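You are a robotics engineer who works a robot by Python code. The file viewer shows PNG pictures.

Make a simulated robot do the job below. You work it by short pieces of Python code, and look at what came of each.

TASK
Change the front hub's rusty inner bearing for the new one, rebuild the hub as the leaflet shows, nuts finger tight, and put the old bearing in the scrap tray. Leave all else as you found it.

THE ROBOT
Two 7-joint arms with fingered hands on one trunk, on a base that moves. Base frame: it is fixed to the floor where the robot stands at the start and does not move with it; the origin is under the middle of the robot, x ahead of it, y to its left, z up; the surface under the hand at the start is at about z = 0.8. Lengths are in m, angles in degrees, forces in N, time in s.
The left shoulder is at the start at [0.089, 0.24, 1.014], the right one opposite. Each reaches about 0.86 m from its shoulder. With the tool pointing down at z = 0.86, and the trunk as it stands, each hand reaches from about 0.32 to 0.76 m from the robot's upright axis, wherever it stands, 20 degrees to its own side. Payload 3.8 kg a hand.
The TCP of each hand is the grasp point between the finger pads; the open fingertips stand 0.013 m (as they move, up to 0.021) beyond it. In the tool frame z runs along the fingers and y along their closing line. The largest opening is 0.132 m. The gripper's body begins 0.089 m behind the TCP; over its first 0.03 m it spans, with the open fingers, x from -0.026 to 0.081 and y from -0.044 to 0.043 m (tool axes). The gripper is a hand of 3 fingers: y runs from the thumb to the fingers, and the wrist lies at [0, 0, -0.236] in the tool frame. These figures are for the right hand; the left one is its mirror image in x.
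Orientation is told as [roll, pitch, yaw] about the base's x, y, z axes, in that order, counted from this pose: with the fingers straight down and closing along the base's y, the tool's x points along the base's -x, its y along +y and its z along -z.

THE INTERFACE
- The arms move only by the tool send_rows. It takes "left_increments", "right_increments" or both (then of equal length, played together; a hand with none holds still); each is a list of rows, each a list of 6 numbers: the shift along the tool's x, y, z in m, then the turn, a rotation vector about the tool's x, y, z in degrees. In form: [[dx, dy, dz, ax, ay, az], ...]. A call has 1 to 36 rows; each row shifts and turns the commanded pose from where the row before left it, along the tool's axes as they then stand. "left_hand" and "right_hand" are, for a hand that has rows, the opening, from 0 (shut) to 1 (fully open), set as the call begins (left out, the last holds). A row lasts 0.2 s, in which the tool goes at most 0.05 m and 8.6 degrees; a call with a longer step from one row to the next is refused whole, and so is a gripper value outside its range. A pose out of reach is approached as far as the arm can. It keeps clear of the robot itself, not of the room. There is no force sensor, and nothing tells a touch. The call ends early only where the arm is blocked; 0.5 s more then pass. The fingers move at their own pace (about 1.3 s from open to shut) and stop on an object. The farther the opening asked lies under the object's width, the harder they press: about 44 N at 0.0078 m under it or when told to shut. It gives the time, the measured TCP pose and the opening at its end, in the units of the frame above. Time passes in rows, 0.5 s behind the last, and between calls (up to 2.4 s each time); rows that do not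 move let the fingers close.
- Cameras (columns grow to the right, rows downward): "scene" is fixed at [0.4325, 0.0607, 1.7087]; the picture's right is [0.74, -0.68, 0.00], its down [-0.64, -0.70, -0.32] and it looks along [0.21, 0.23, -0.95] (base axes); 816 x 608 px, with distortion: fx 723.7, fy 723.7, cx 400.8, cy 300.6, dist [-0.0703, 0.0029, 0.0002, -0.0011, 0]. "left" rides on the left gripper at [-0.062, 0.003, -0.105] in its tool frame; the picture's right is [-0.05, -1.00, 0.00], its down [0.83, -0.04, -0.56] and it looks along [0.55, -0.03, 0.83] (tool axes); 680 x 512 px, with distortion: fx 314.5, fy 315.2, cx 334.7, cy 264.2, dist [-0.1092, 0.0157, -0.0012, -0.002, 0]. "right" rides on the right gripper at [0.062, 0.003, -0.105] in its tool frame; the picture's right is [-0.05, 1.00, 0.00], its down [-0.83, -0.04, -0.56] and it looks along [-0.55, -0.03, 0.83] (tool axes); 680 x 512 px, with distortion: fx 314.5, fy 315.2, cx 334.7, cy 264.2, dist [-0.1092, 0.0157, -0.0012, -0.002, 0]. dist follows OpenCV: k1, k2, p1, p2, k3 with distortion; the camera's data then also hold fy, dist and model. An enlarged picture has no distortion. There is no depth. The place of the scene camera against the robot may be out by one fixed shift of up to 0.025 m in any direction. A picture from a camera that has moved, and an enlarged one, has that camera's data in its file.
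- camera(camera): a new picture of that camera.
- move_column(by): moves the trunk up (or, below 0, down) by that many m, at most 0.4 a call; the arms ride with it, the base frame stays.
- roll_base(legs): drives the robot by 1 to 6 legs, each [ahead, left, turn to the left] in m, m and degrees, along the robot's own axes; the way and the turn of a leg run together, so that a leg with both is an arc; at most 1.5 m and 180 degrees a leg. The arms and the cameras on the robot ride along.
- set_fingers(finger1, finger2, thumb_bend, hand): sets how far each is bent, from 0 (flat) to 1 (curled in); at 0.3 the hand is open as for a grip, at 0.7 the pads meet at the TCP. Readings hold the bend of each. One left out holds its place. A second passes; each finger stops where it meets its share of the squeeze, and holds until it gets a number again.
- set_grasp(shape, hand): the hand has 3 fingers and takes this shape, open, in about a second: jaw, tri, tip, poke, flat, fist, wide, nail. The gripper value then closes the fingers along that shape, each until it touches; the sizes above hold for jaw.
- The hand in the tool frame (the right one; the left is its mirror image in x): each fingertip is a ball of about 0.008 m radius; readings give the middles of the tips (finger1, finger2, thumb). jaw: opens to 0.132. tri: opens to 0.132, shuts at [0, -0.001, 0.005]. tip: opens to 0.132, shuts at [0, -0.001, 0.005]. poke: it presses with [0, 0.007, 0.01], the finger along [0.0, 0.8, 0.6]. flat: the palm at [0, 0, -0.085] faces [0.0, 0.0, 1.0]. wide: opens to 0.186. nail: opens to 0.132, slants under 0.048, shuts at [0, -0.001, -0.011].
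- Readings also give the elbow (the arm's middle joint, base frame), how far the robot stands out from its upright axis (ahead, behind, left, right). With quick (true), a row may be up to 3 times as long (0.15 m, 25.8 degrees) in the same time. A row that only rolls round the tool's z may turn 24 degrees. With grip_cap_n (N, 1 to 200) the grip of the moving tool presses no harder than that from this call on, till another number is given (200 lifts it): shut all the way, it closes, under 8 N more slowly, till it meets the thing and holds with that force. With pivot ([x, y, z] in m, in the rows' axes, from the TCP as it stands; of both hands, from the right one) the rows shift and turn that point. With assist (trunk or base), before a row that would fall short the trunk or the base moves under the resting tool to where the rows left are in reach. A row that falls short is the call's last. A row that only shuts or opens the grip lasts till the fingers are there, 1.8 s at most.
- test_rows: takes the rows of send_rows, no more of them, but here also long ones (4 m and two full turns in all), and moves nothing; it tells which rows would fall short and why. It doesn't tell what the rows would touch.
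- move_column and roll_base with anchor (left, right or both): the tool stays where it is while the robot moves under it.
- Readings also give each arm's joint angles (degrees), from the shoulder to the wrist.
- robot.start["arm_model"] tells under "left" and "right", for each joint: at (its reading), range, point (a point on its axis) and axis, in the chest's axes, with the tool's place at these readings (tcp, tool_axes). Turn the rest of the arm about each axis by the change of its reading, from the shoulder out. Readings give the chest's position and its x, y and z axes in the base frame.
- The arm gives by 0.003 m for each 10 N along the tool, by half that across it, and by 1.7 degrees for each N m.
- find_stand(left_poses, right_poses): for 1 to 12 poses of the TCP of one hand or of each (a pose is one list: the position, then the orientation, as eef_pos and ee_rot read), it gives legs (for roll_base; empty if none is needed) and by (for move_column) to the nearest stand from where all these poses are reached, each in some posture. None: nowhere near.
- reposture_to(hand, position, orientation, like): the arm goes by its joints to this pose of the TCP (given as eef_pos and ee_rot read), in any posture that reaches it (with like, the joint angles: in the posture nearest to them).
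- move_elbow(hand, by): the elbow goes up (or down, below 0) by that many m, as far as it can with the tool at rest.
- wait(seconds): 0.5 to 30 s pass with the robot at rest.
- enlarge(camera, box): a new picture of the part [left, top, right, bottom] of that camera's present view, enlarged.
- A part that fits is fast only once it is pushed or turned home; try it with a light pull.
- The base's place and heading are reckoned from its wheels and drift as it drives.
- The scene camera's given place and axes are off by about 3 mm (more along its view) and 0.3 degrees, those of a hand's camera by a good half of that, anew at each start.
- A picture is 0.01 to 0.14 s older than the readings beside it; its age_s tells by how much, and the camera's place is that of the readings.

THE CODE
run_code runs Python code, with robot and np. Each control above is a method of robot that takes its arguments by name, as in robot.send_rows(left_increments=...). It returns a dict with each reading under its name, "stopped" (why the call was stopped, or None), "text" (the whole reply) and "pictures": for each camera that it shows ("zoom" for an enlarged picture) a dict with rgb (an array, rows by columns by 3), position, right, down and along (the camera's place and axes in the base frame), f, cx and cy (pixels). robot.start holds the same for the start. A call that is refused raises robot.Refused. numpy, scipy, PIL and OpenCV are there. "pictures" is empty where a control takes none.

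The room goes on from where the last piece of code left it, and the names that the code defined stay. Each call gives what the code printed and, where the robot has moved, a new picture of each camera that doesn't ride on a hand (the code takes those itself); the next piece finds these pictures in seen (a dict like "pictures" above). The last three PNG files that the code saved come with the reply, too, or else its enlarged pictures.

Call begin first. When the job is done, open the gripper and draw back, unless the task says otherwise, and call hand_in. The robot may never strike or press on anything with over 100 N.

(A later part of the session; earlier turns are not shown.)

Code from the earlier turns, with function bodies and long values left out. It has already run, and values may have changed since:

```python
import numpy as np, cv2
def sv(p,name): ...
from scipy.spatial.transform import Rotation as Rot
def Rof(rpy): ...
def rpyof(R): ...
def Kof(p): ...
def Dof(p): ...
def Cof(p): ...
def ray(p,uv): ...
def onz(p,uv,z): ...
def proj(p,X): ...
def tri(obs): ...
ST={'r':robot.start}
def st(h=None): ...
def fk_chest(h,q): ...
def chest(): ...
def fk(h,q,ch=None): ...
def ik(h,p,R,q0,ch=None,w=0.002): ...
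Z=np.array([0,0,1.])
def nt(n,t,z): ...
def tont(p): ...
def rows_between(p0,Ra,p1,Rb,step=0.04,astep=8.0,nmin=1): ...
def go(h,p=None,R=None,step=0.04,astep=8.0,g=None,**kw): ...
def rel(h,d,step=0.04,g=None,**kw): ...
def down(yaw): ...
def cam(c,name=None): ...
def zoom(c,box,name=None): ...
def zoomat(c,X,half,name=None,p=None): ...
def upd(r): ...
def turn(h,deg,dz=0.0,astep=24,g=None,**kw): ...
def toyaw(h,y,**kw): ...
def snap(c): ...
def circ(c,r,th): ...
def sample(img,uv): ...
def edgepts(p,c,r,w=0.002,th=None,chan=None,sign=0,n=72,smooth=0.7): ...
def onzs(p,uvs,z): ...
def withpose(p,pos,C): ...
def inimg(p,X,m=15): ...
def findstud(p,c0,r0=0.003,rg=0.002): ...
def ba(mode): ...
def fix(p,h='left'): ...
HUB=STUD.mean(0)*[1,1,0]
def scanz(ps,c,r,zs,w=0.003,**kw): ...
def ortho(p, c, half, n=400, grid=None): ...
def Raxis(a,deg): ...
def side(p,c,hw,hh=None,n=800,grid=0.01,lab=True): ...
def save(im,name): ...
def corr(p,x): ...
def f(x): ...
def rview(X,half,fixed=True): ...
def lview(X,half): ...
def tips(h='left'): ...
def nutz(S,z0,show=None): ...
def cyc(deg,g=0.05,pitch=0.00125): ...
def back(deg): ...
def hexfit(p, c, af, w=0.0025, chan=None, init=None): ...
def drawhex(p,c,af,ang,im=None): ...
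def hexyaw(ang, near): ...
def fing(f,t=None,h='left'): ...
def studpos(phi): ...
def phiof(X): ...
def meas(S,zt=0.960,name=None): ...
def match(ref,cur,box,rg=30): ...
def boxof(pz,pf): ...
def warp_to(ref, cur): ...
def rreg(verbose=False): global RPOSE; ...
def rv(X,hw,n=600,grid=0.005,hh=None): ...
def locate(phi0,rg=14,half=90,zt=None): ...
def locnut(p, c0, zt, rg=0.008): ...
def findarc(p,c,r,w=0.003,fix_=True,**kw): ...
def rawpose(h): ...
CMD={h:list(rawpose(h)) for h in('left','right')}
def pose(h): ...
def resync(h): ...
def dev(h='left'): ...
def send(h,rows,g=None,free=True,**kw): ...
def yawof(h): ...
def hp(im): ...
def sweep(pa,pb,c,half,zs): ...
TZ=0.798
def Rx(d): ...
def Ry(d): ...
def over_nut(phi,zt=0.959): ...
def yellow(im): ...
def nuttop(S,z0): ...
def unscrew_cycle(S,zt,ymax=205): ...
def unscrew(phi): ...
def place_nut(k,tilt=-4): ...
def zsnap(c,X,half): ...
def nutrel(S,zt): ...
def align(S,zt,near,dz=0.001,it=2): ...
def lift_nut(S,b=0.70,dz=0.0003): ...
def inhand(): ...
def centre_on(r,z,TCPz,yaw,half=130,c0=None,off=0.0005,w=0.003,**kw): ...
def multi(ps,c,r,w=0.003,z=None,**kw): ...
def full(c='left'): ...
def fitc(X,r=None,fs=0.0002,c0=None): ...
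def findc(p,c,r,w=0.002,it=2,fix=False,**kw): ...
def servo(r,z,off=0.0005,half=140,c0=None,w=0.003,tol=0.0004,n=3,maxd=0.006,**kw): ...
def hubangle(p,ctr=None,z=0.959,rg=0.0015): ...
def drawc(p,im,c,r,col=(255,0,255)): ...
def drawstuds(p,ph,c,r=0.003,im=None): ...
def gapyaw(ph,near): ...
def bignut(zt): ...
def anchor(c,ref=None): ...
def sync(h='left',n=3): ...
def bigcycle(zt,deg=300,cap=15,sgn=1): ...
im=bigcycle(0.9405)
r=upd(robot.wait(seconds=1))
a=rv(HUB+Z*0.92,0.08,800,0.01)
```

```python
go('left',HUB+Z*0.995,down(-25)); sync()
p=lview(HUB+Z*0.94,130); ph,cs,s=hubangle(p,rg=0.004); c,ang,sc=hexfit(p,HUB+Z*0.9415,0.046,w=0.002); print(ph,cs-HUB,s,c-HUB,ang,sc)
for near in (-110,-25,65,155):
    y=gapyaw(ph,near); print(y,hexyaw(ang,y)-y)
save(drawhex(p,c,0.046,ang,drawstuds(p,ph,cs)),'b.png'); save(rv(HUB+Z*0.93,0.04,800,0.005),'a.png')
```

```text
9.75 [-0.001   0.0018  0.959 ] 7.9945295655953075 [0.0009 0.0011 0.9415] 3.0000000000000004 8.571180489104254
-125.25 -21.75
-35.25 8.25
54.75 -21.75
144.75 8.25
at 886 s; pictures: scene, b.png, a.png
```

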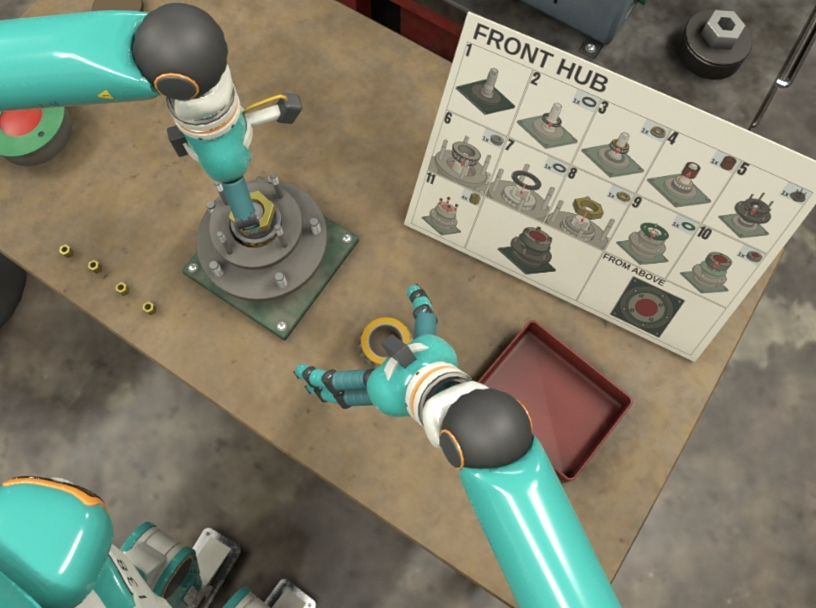

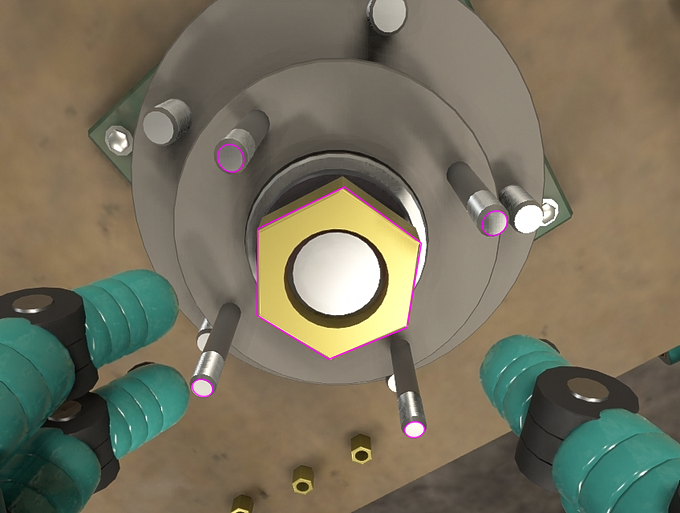

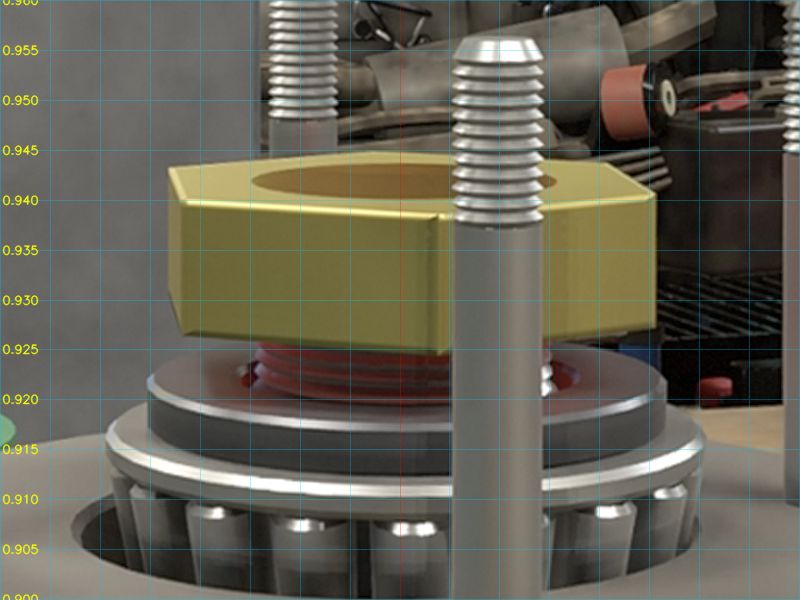

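```python
go('left',np.r_[c[:2],0.97],down(-29),step=0.008); go('left',np.r_[c[:2],0.9425],down(-29),step=0.005); print(dev())
c,ang,v,im=bignut(0.942); print(v,ang); rel('left',(c-pose('left')[0])*[1,1,0],free=False)
send('left',[[0]*6]*2,g=0.2,grip_cap_n=10,free=False); tips(); print(dev()); a=rv(HUB+Z*0.935,0.05,800,0.005)
rel('left',Z*0.004,step=0.001,free=False); tips(); print(dev())
save(np.hstack([a,rv(HUB+Z*0.935,0.05,800,0.005)]),'a.png'); save(bignut(0.946)[3],'b.png')
```

```text
[-0.0001 -0.0016 -0.    ]
[-0.0005  0.0007  0.0005] 6.000000000000001
w 0.0432 [0.57, 0.58, 0.57] [[-0.0118, 0.0303, 0.0048], [0.0119, 0.0278, 0.0048], [0.0002, -0.0292, 0.0039]]
[-0.0013 -0.0024 -0.0016]
w 0.0419 [0.57, 0.58, 0.58] [[-0.0118, 0.0303, 0.0048], [0.0119, 0.0278, 0.0048], [0.0002, -0.0292, 0.0039]]
[-0.0003 -0.0013 -0.0029]
at 892 s; pictures: scene, a.png, b.png
```

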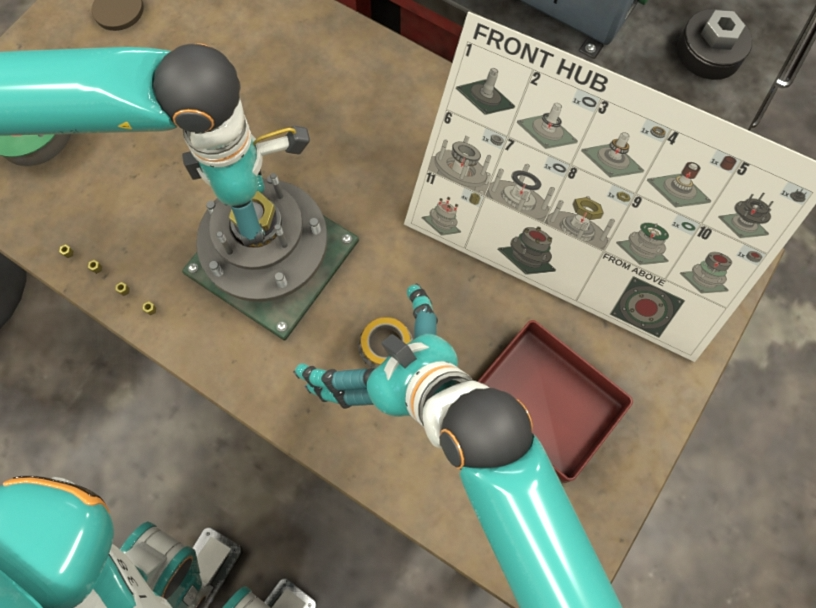

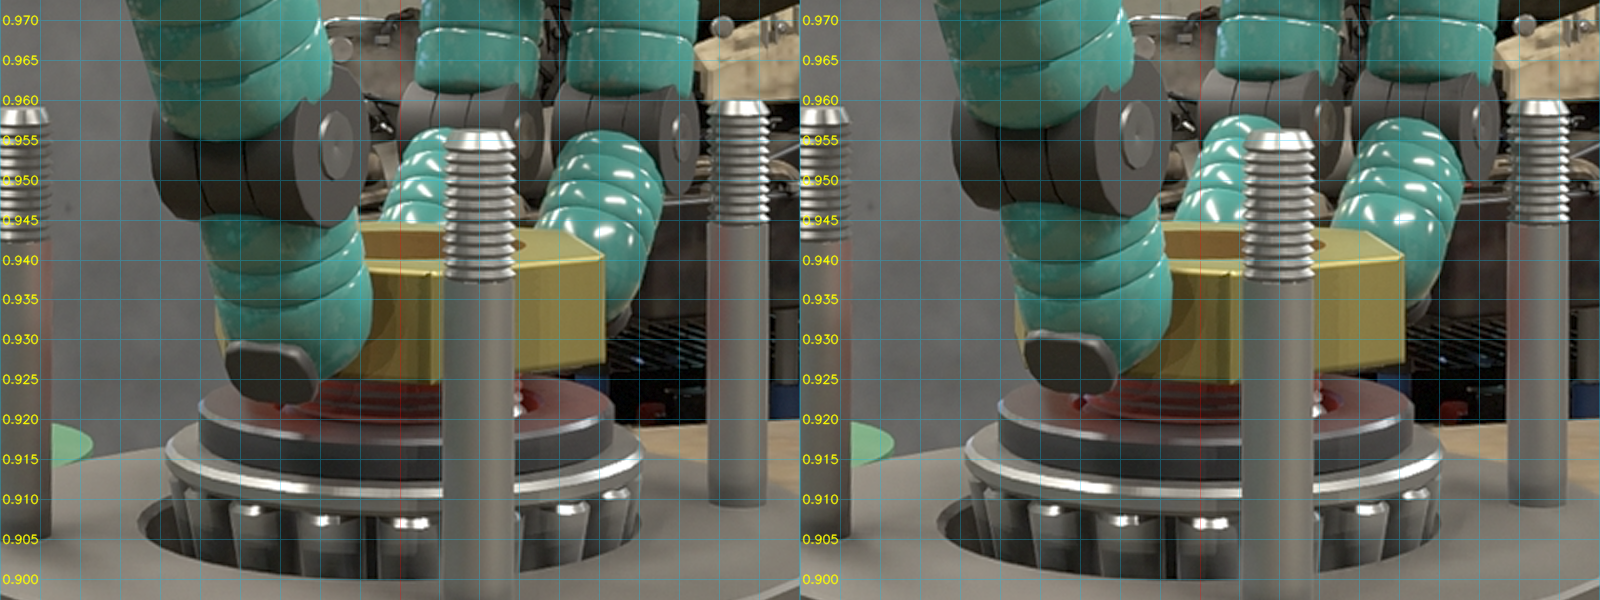

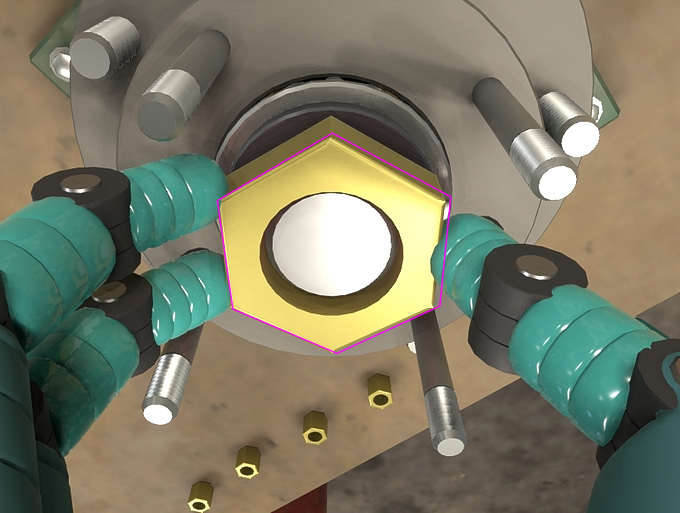

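```python
rel('left',-Z*0.004,step=0.002,free=False); send('left',[[0]*6],g=0.5,free=False); rel('left',Z*0.035,step=0.005,free=False); sync()
upd(robot.set_grasp(shape='tip',hand='left')); send('left',[[0]*6],g=0.25,grip_cap_n=200)
c,ang,v,im=bignut(0.942); print(v,ang)
fing(0.648,0.635); tips()
go('left',np.r_[c[:2],0.962],down(-90),step=0.005,astep=15); print(dev()); a=rv(HUB+Z*0.95,0.055,800,0.005)
for z in (0.958,0.956,0.954):
    go('left',np.r_[c[:2],z],step=0.002,free=False); print(z,dev()); tips()
save(np.hstack([a,rv(HUB+Z*0.95,0.055,800,0.005)]),'a.png'); save(bignut(0.942)[3],'b.png')
```

```text
[ 0.0008 -0.0006  0.0365] 2.8125000000000004
w 0.0256 [0.64, 0.64, 0.62] [[-0.013, 0.018, 0.0048], [0.0131, 0.0177, 0.0047], [-0.0003, -0.0217, 0.0035]]
Traceback (most recent call last):
  File "code80", line 6, in <module>
    go('left',np.r_[c[:2],0.962],down(-90),step=0.005,astep=15); print(dev()); a=rv(HUB+Z*0.95,0.055,800,0.005)
    ~~^^^^^^^^^^^^^^^^^^^^^^^^^^^^^^^^^^^^^^^^^^^^^^^^^^^^^^^^^
  File "code7", line 22, in go
    return send(h,rows_between(p0,Ra,p,R,step,astep),g,**kw)
  File "code40", line 12, in send
    r=upd(robot.send_rows(**a,**kw))
          ~~~~~~~~~~~~~~~^^^^^^^^^^
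Refused: row 1 steps farther than a row can; nothing moved
at 901 s; pictures: scene, 1429_zoom.png
```

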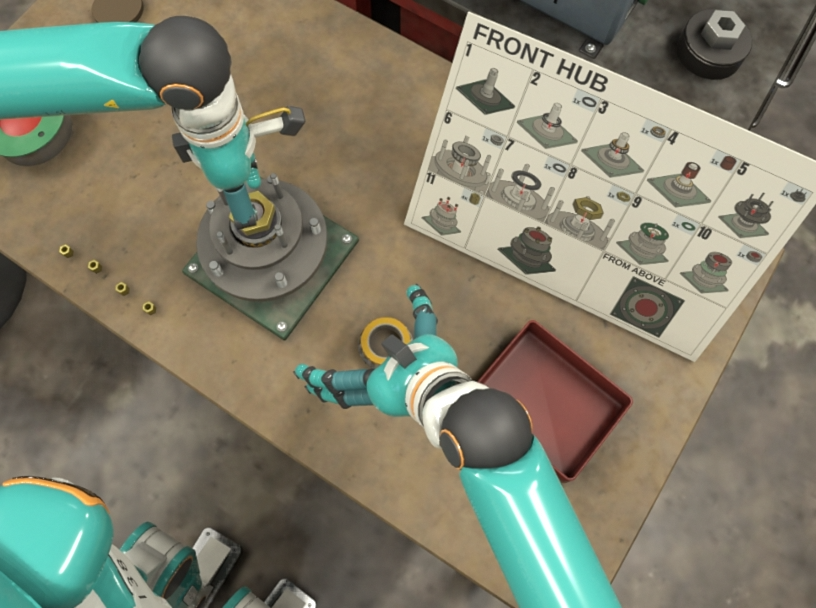

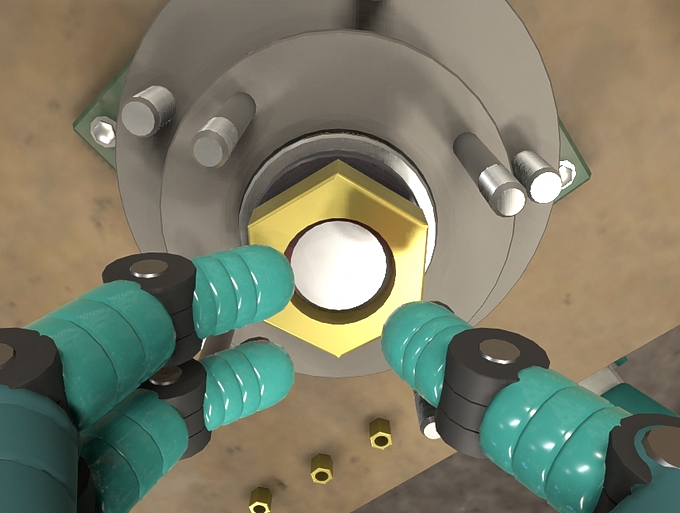

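```python
fing(0.658,0.652); tips(); toyaw('left',-110); c,ang,v,im=bignut(0.942); print(v,ang)
go('left',np.r_[c[:2],0.962],down(-110),step=0.005); print(dev()); a=rv(HUB+Z*0.95,0.055,800,0.005)
for z in (0.958,0.956,0.954):
    go('left',np.r_[c[:2],z],step=0.002,free=False); print(z,dev()); tips()
save(np.hstack([a,rv(HUB+Z*0.95,0.055,800,0.005)]),'a.png'); save(bignut(0.942)[3],'b.png')
```

```text
w 0.0206 [0.65, 0.65, 0.65] [[-0.0122, 0.0153, 0.0053], [0.0113, 0.0154, 0.0051], [0.0, -0.0165, 0.0035]]
[-0.0005 -0.0004  0.0364] 4.125
[-0.0001 -0.0017 -0.0004]
0.958 [-0.0008 -0.0016 -0.0007]
w 0.0206 [0.65, 0.65, 0.65] [[-0.0122, 0.0153, 0.0053], [0.0113, 0.0154, 0.0051], [0.0, -0.0165, 0.0035]]
0.956 [ 0.0004 -0.0007  0.0006]
w 0.0202 [0.65, 0.65, 0.65] [[-0.0122, 0.0153, 0.0053], [0.0113, 0.0154, 0.0051], [0.0, -0.0165, 0.0035]]
0.954 [ 0.0007 -0.0019  0.0031]
w 0.0211 [0.65, 0.65, 0.64] [[-0.0122, 0.0153, 0.0053], [0.0113, 0.0154, 0.0051], [0.0003, -0.0179, 0.0041]]
at 907 s; pictures: scene, a.png, b.png
```

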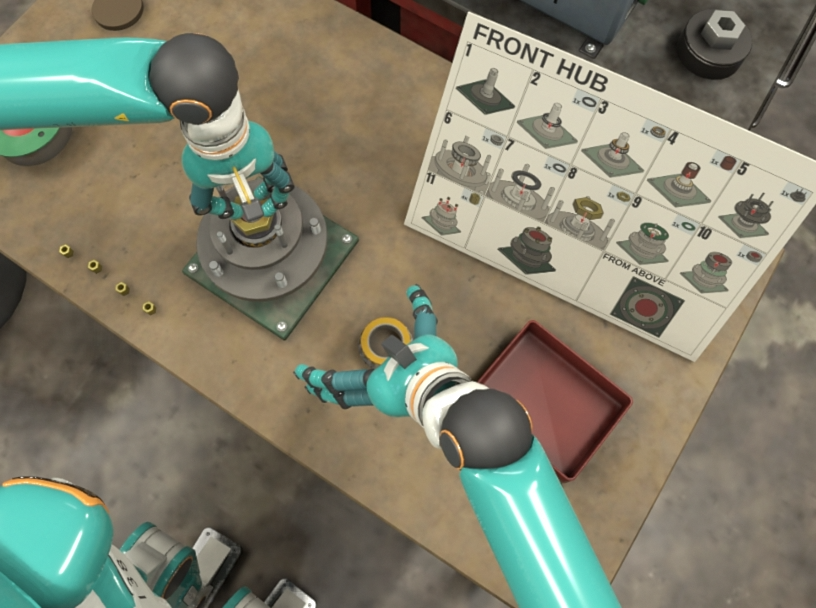

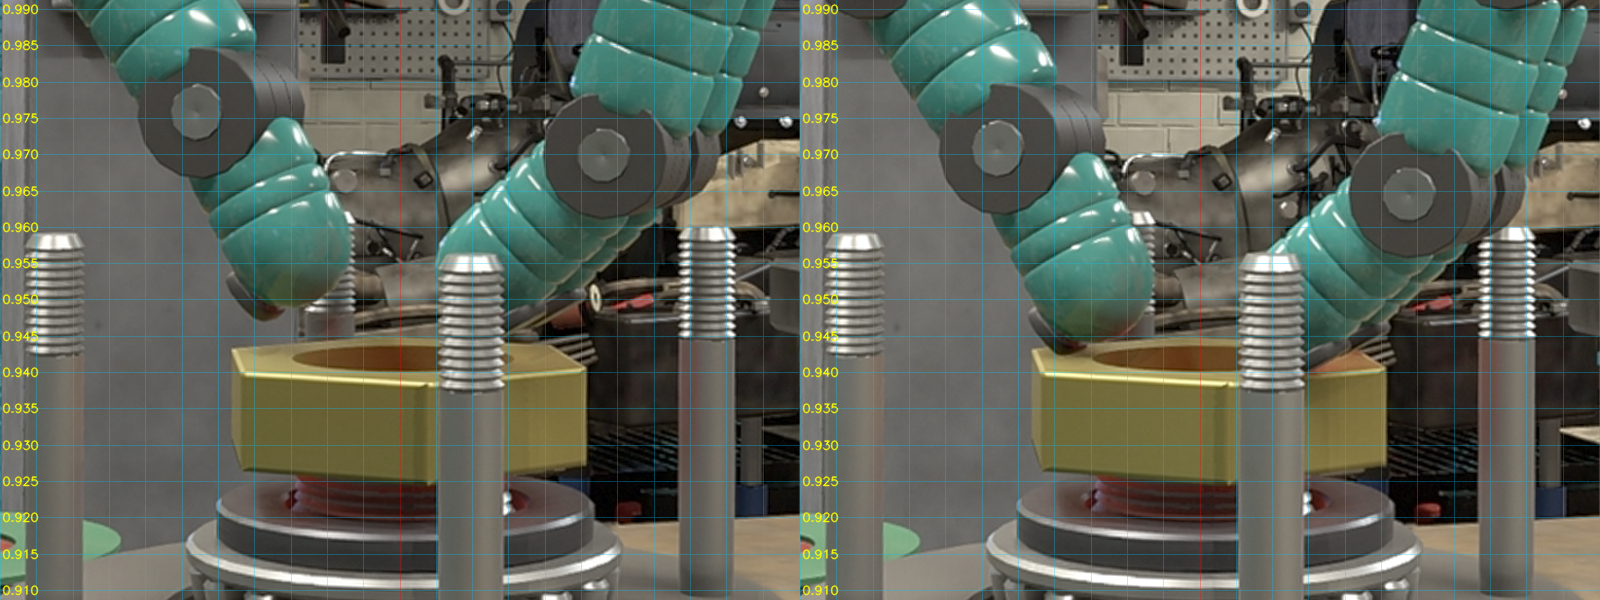

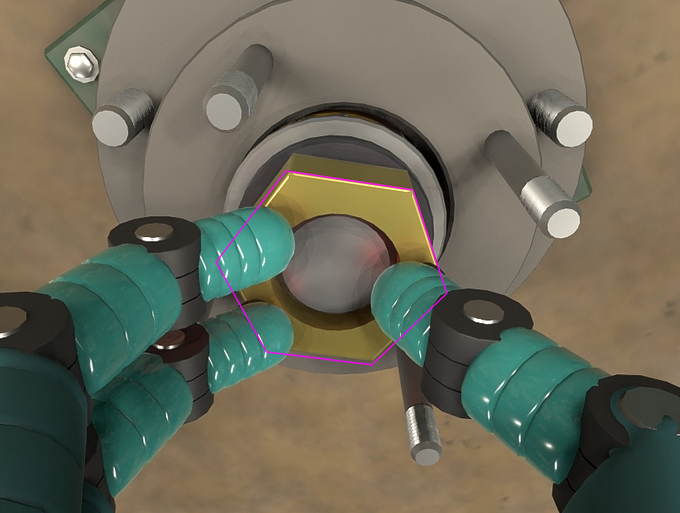

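```python
def state(zt):
    p=lview(HUB+Z*0.945,140); c,ang,sc=hexfit(p,np.r_[pose('left')[0][:2],zt],0.046,w=0.002); ph,cs,s=hubangle(p,ctr=c,rg=0.003); tp,R=pose('left')
    print('hex %.1f hub %.1f yaw %.1f'%(ang,ph,yawof('left')),'off',(c-tp)[:2],'hubtop',(cs-c)[:2],'dev',dev()); return drawhex(p,c,0.046,ang,drawstuds(p,ph,cs))
i0=state(0.942); turn('left',40,astep=5,free=False); i1=state(0.942); turn('left',45,astep=5,dz=0.0003,free=False); i2=state(0.9422)
save(np.hstack([i1,i2]),'a.png'); save(rv(HUB+Z*0.95,0.055,800,0.005),'b.png')
```

```text
hex 4.3 hub 9.4 yaw -110.1 off [-0.0008 -0.0006] hubtop [-0.0016  0.0002] dev [ 0.0007 -0.0019  0.0031]
hex 15.7 hub 4.8 yaw -70.1 off [ 0.0012 -0.0003] hubtop [0.0017 0.0019] dev [ 0.001  -0.0021  0.0036]
hex 47.2 hub 7.8 yaw -25.1 off [-0.0001 -0.002 ] hubtop [0.0002 0.0014] dev [ 0.     -0.0009  0.0019]
at 911 s; pictures: scene, a.png, b.png
```

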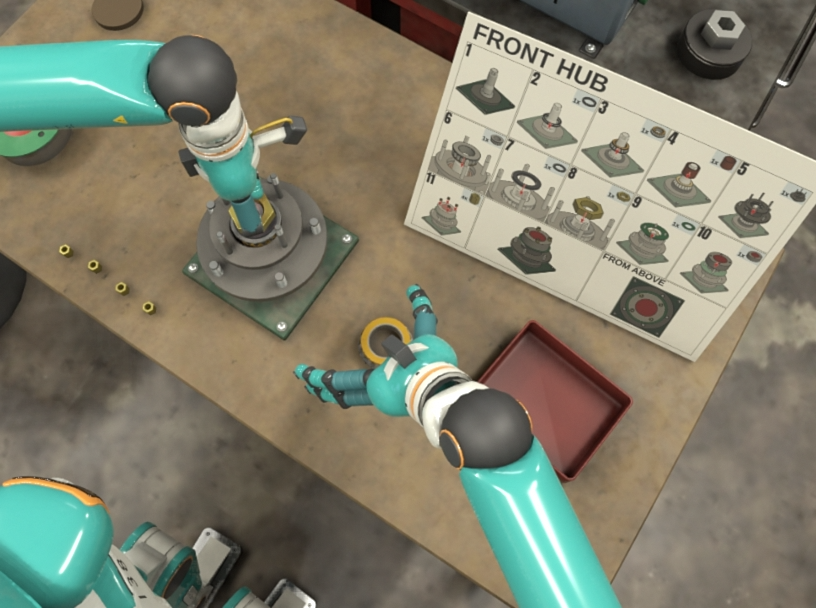

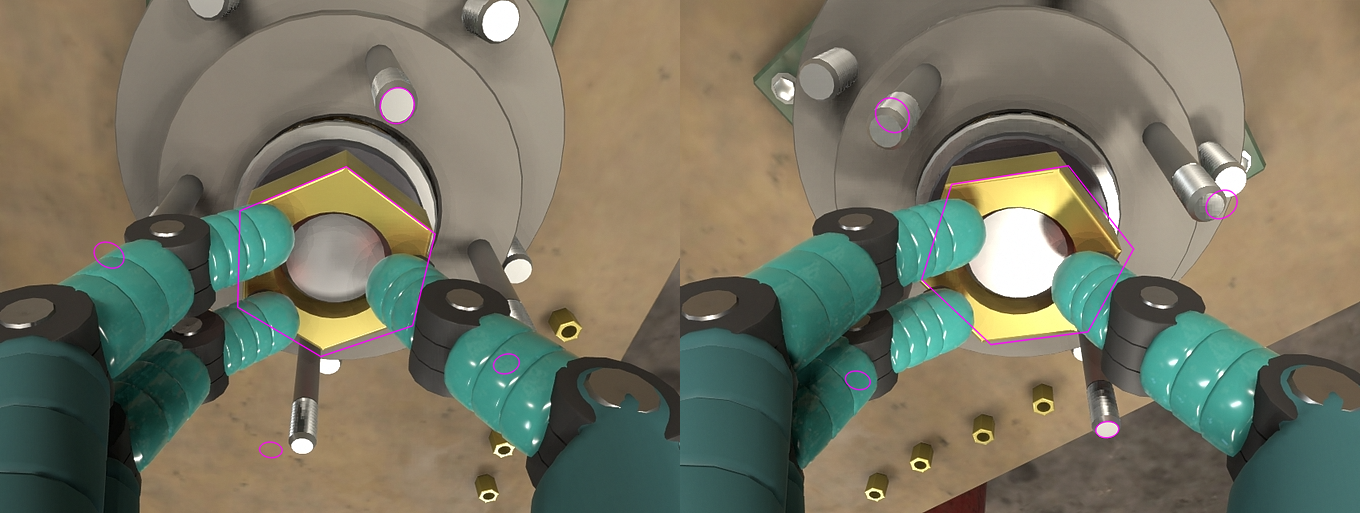

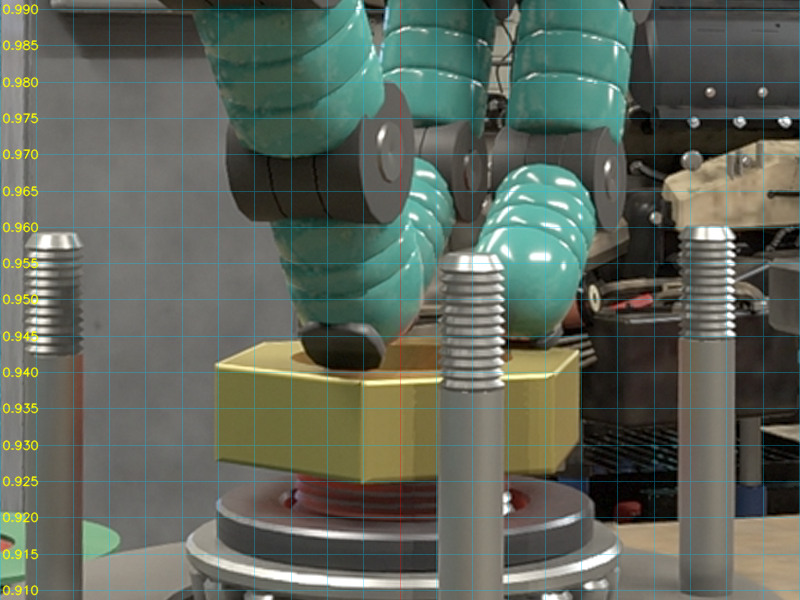

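```python
def hexang(zt):
    p=lview(HUB+Z*0.945,120); c,ang,sc=hexfit(p,np.r_[pose('left')[0][:2],zt],0.046,w=0.0012); return ang,c,drawhex(p,c,0.046,ang)
rel('left',-Z*0.002,free=False); a0=hexang(0.9422)[0]
for k in range(5):
    turn('left',45,astep=7.5,dz=0.00015,free=False); a1,c,im=hexang(0.9423+0.00015*k); print('%.1f'%((a1-a0+5)%60-5),dev(),yawof('left')); a0=a1
tips(); save(im,'a.png'); save(rv(HUB+Z*0.94,0.045,800,0.005),'b.png')
```

```text
20.6 [ 0.0009 -0.0012  0.005 ] 19.949946499534892
24.0 [ 0.003  -0.002   0.0017] 64.94996577420201
17.6 [0.0022 0.0009 0.0033] 109.9499663529835
10.1 [0.0014 0.0011 0.001 ] 154.94994707832285
48.7 [-0.0033  0.0003  0.0004] 199.9499464995349
w 0.0386 [0.53, 0.72, 0.63] [[-0.0122, 0.0333, 0.0124], [0.012, 0.0033, 0.0036], [0.0004, -0.0199, 0.0036]]
at 920 s; pictures: scene, a.png, b.png
```

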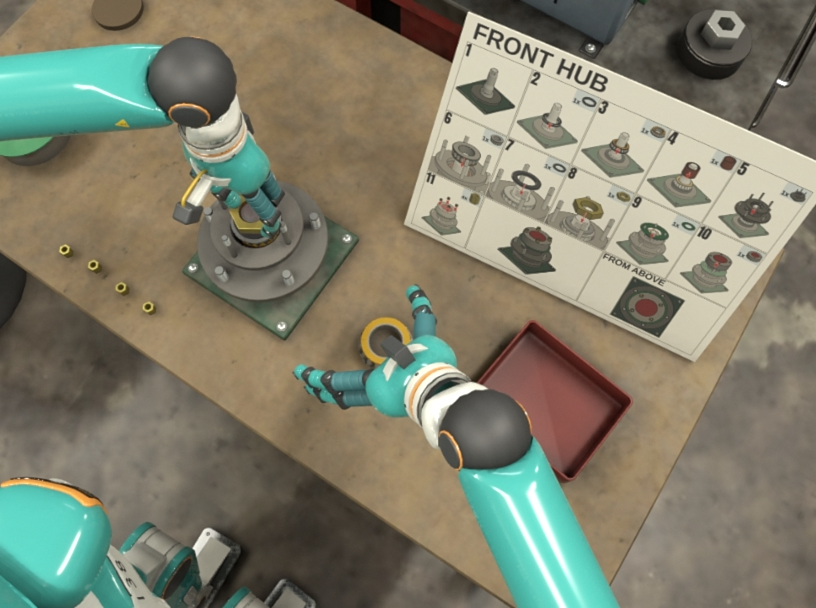

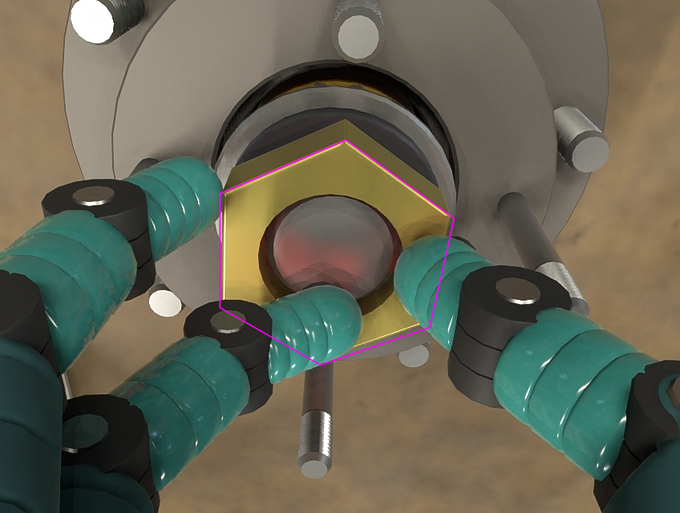

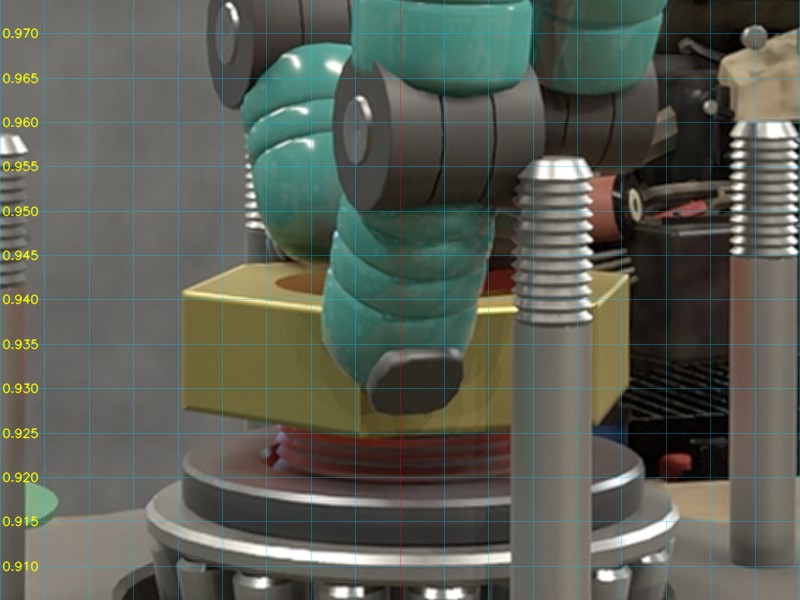

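```python
rel('left',Z*0.035,step=0.005,free=False); sync(); upd(robot.set_grasp(shape='jaw',hand='left')); send('left',[[0]*6],g=0.5)
toyaw('left',-25); go('left',HUB+Z*0.995,down(-25)); sync()
def survey(zt):
    p=lview(HUB+Z*0.94,130); ph,cs,s=hubangle(p,rg=0.004); c,ang,sc=hexfit(p,HUB+Z*zt,0.046,w=0.002); print('hub',ph,(cs-HUB)[:2],s,'nut',(c-HUB)[:2],ang,sc)
    for near in (-110,-25,65,155):
        y=gapyaw(ph,near); print('  gap',y,'hex off',hexyaw(ang,y)-y)
    return ph,cs,c,ang,drawhex(p,c,0.046,ang,drawstuds(p,ph,cs))
ph,cs,c,ang,im=survey(0.942); save(im,'b.png'); save(rv(HUB+Z*0.93,0.04,800,0.005),'a.png')
```

```text
hub 16.625 [-0.0015 -0.0008] 8.647594907916524 nut [0.0003 0.0003] 47.43750000000001 8.40231591717468
  gap -118.375 hex off 15.8125
  gap -28.375 hex off -14.187499999999993
  gap 61.625 hex off 15.8125
  gap 151.625 hex off -14.1875
at 930 s; pictures: scene, b.png, a.png
```

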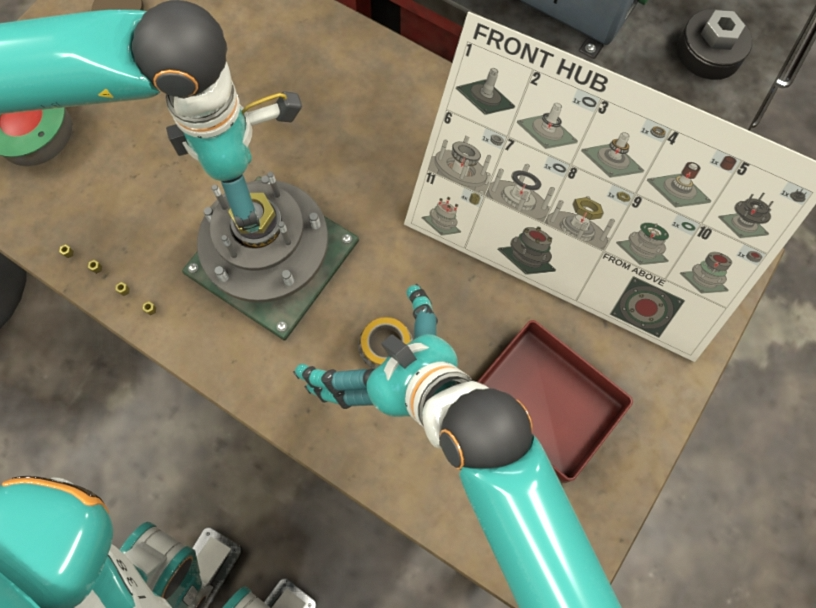

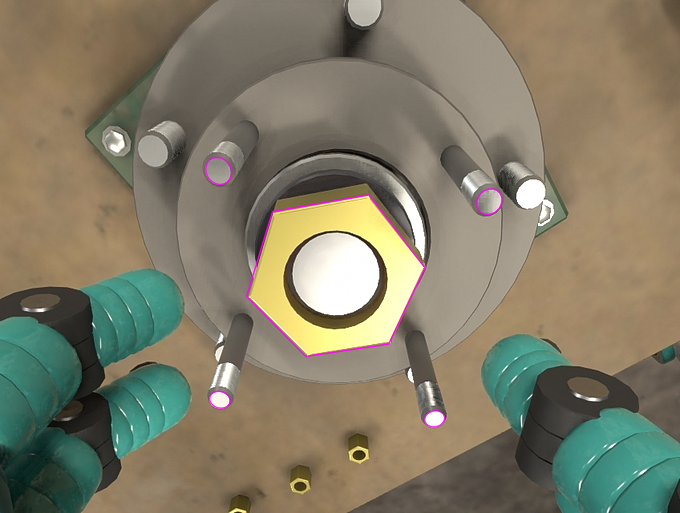

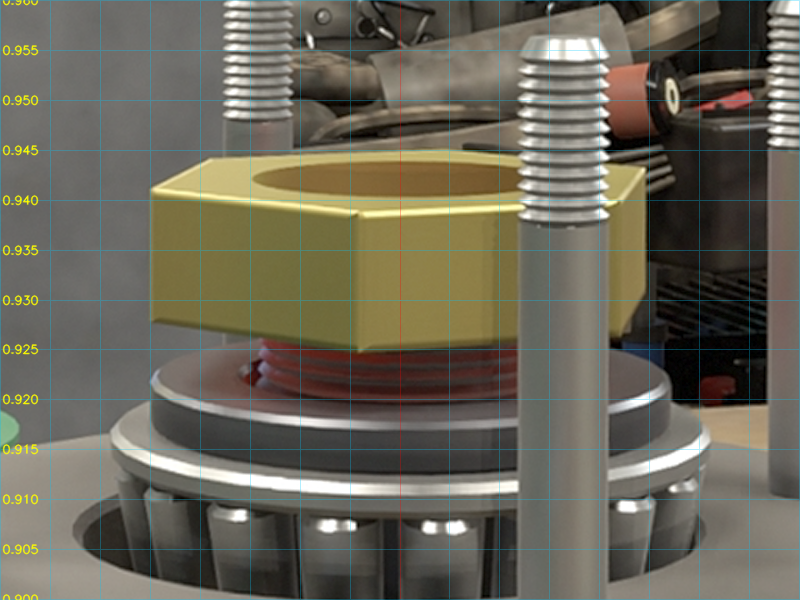

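```python
go('left',np.r_[c[:2],0.97],down(-35.5),step=0.008); go('left',np.r_[c[:2],0.9428],down(-35.5),step=0.005); print(dev())
c,ang,v,im=bignut(0.9423); print(v,ang); rel('left',(c-pose('left')[0])*[1,1,0],free=False)
send('left',[[0]*6]*2,g=0.2,grip_cap_n=14,free=False); tips(); print(dev()); a=rv(HUB+Z*0.935,0.05,800,0.005)
turn('left',12,dz=0.002,astep=3,free=False); rel('left',Z*0.003,step=0.001,free=False); tips(); print(dev())
save(np.hstack([a,rv(HUB+Z*0.935,0.05,800,0.005)]),'a.png'); save(bignut(0.946)[3],'b.png')
```

```text
[-0.0002  0.0001 -0.0004]
[-0.0002  0.0003  0.0004] 46.6875
w 0.0423 [0.58, 0.57, 0.57] [[-0.0119, 0.0277, 0.0048], [0.0115, 0.0297, 0.0053], [0.0007, -0.0286, 0.0042]]
[-0.0004 -0.     -0.0007]
w 0.0421 [0.58, 0.57, 0.57] [[-0.0119, 0.0277, 0.0048], [0.0115, 0.0297, 0.0053], [0.0007, -0.0286, 0.0042]]
[ 0.0002 -0.0001 -0.0029]
at 936 s; pictures: scene, a.png, b.png
```

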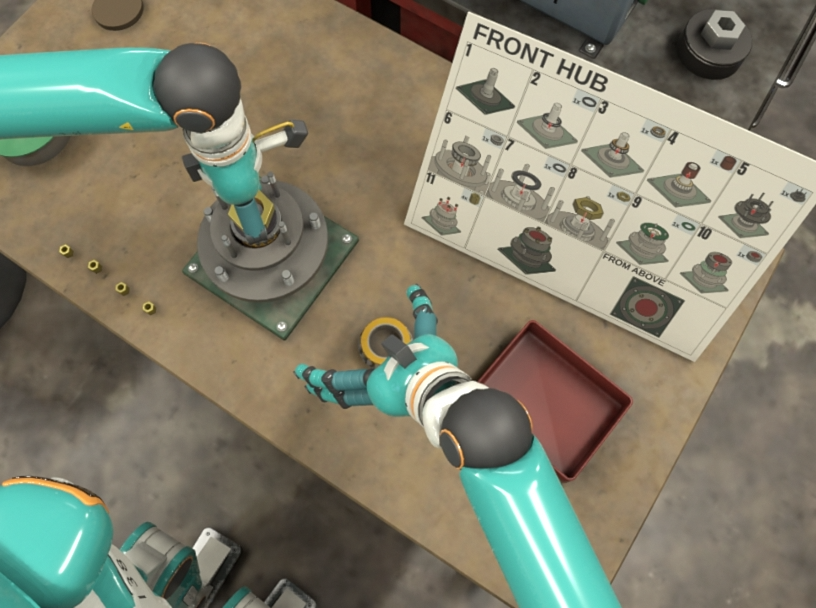

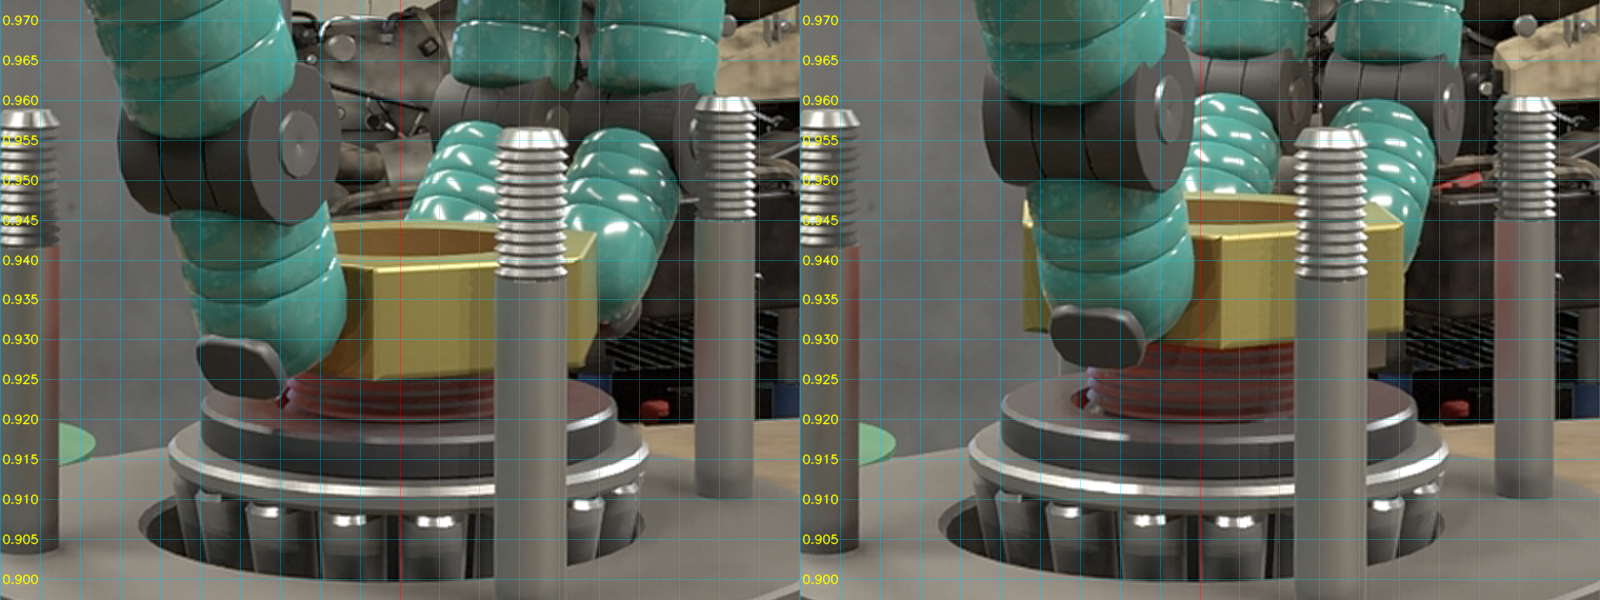

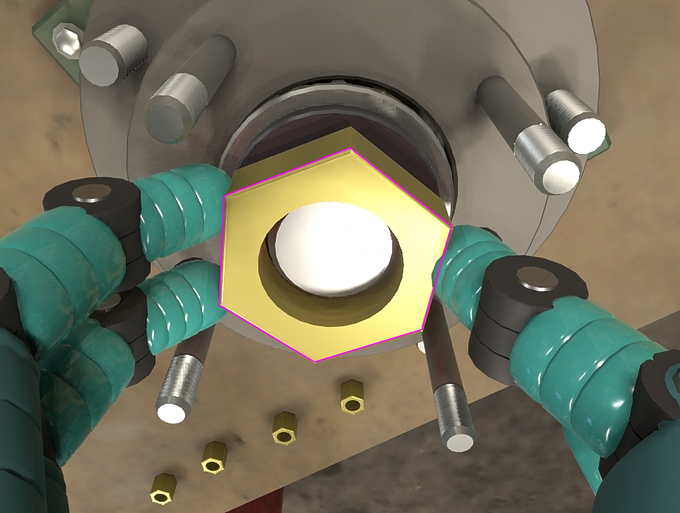

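```python
rel('left',Z*0.012,step=0.002,free=False); upd(robot.wait(seconds=2)); print(dev()); a=rv(HUB+Z*0.94,0.05,700,0.005)
rel('left',Z*0.05,step=0.008,free=False); sync(); tips()
BNP=nt(0.52,0.64,TZ)
go('left',np.r_[BNP[:2],1.0],down(15),step=0.025,astep=5); go('left',BNP+Z*0.03,down(15),step=0.02); sync(); go('left',BNP+Z*0.02,down(15),step=0.004)
for z in (0.017,0.015):
    go('left',BNP+Z*z,step=0.002,free=False); print(z,dev())
b=rv(BNP+Z*0.015,0.05,700,0.005); save(np.hstack([a,b]),'a.png'); cam('left','b.png')
```

```text
[-0.0008  0.0002 -0.001 ]
w 0.0421 [0.58, 0.57, 0.57] [[-0.0119, 0.0277, 0.0048], [0.0115, 0.0297, 0.0053], [0.0007, -0.0286, 0.0042]]
0.017 [-0.0001 -0.0012  0.0006]
0.015 [ 0.0003 -0.0009  0.0018]
at 951 s; pictures: scene, a.png, b.png
```

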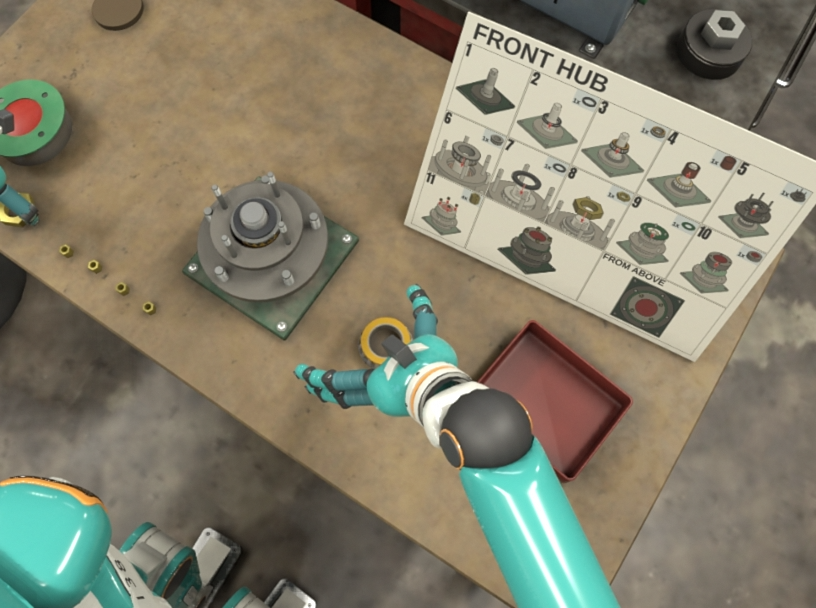

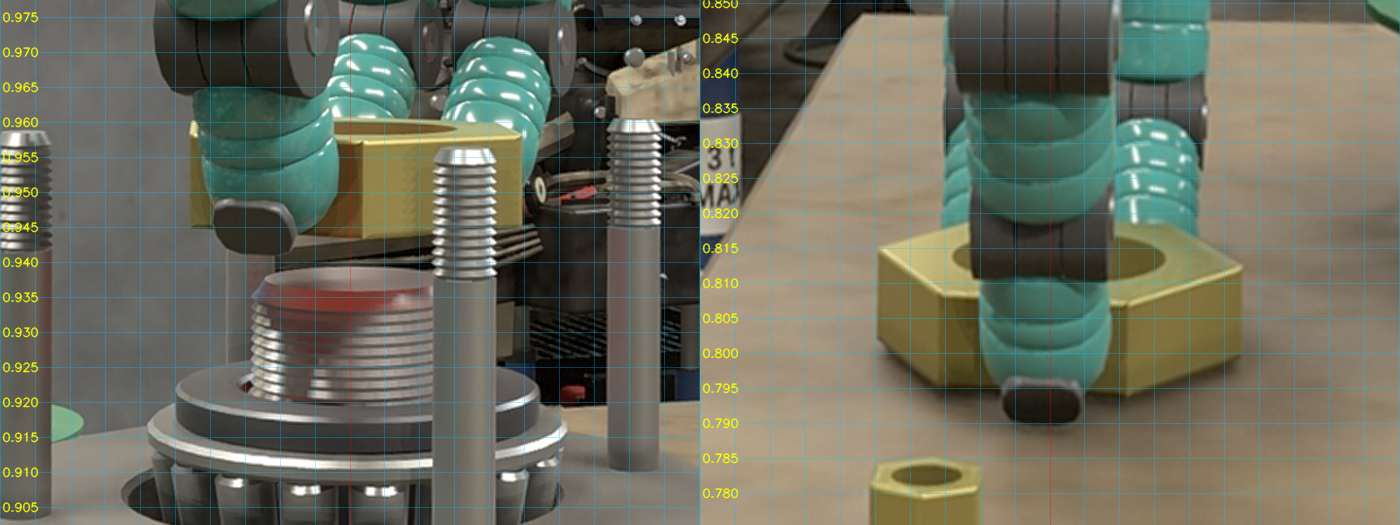

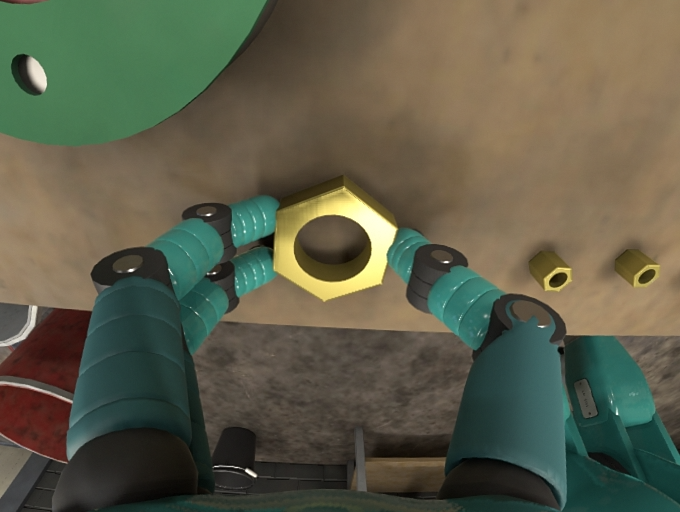

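```python
send('left',[[0]*6],g=0.5,free=False); rel('left',Z*0.035,step=0.006,free=False); sync()
p=lview(BNP+Z*0.013,100); BN,BNA,sc=hexfit(p,BNP+Z*0.013,0.046,w=0.003); print(BN,BNA,sc); save(drawhex(p,BN,0.046,BNA),'c.png')
go('left',np.r_[BNP[:2],1.0],down(15)); go('left',HUB+Z*0.995,down(-28),step=0.03); sync()
p=lview(HUB+Z*0.925,100); ph,cs,s=hubangle(lview(HUB+Z*0.94,130),rg=0.004); print(ph,gapyaw(ph,-28))
im=p['rgb'].copy()
for r_,z_ in ((0.013,0.9375),(0.026,0.9225),(0.030,0.917)):
    c,rr,e=findarc(p,HUB+Z*z_,r_,0.0015,False); print(c-HUB,rr,e); drawc(p,im,c,rr)
save(im,'b.png'); save(rv(HUB+Z*0.92,0.04,800,0.005),'a.png')
```

```text
[0.3387 0.7494 0.811 ] 39.18750000000001 11.914836299912963
20.125 -24.875
[-0.0007 -0.0002  0.9375] 0.012936221256465137 2.5754220328836133e-05
[-0.0006 -0.0003  0.9225] 0.025539737606119394 0.00012026694867071051
[-0.0001 -0.0005  0.917 ] 0.029609745520342564 0.00010394080555491472
at 961 s; pictures: scene, c.png, b.png, a.png
```

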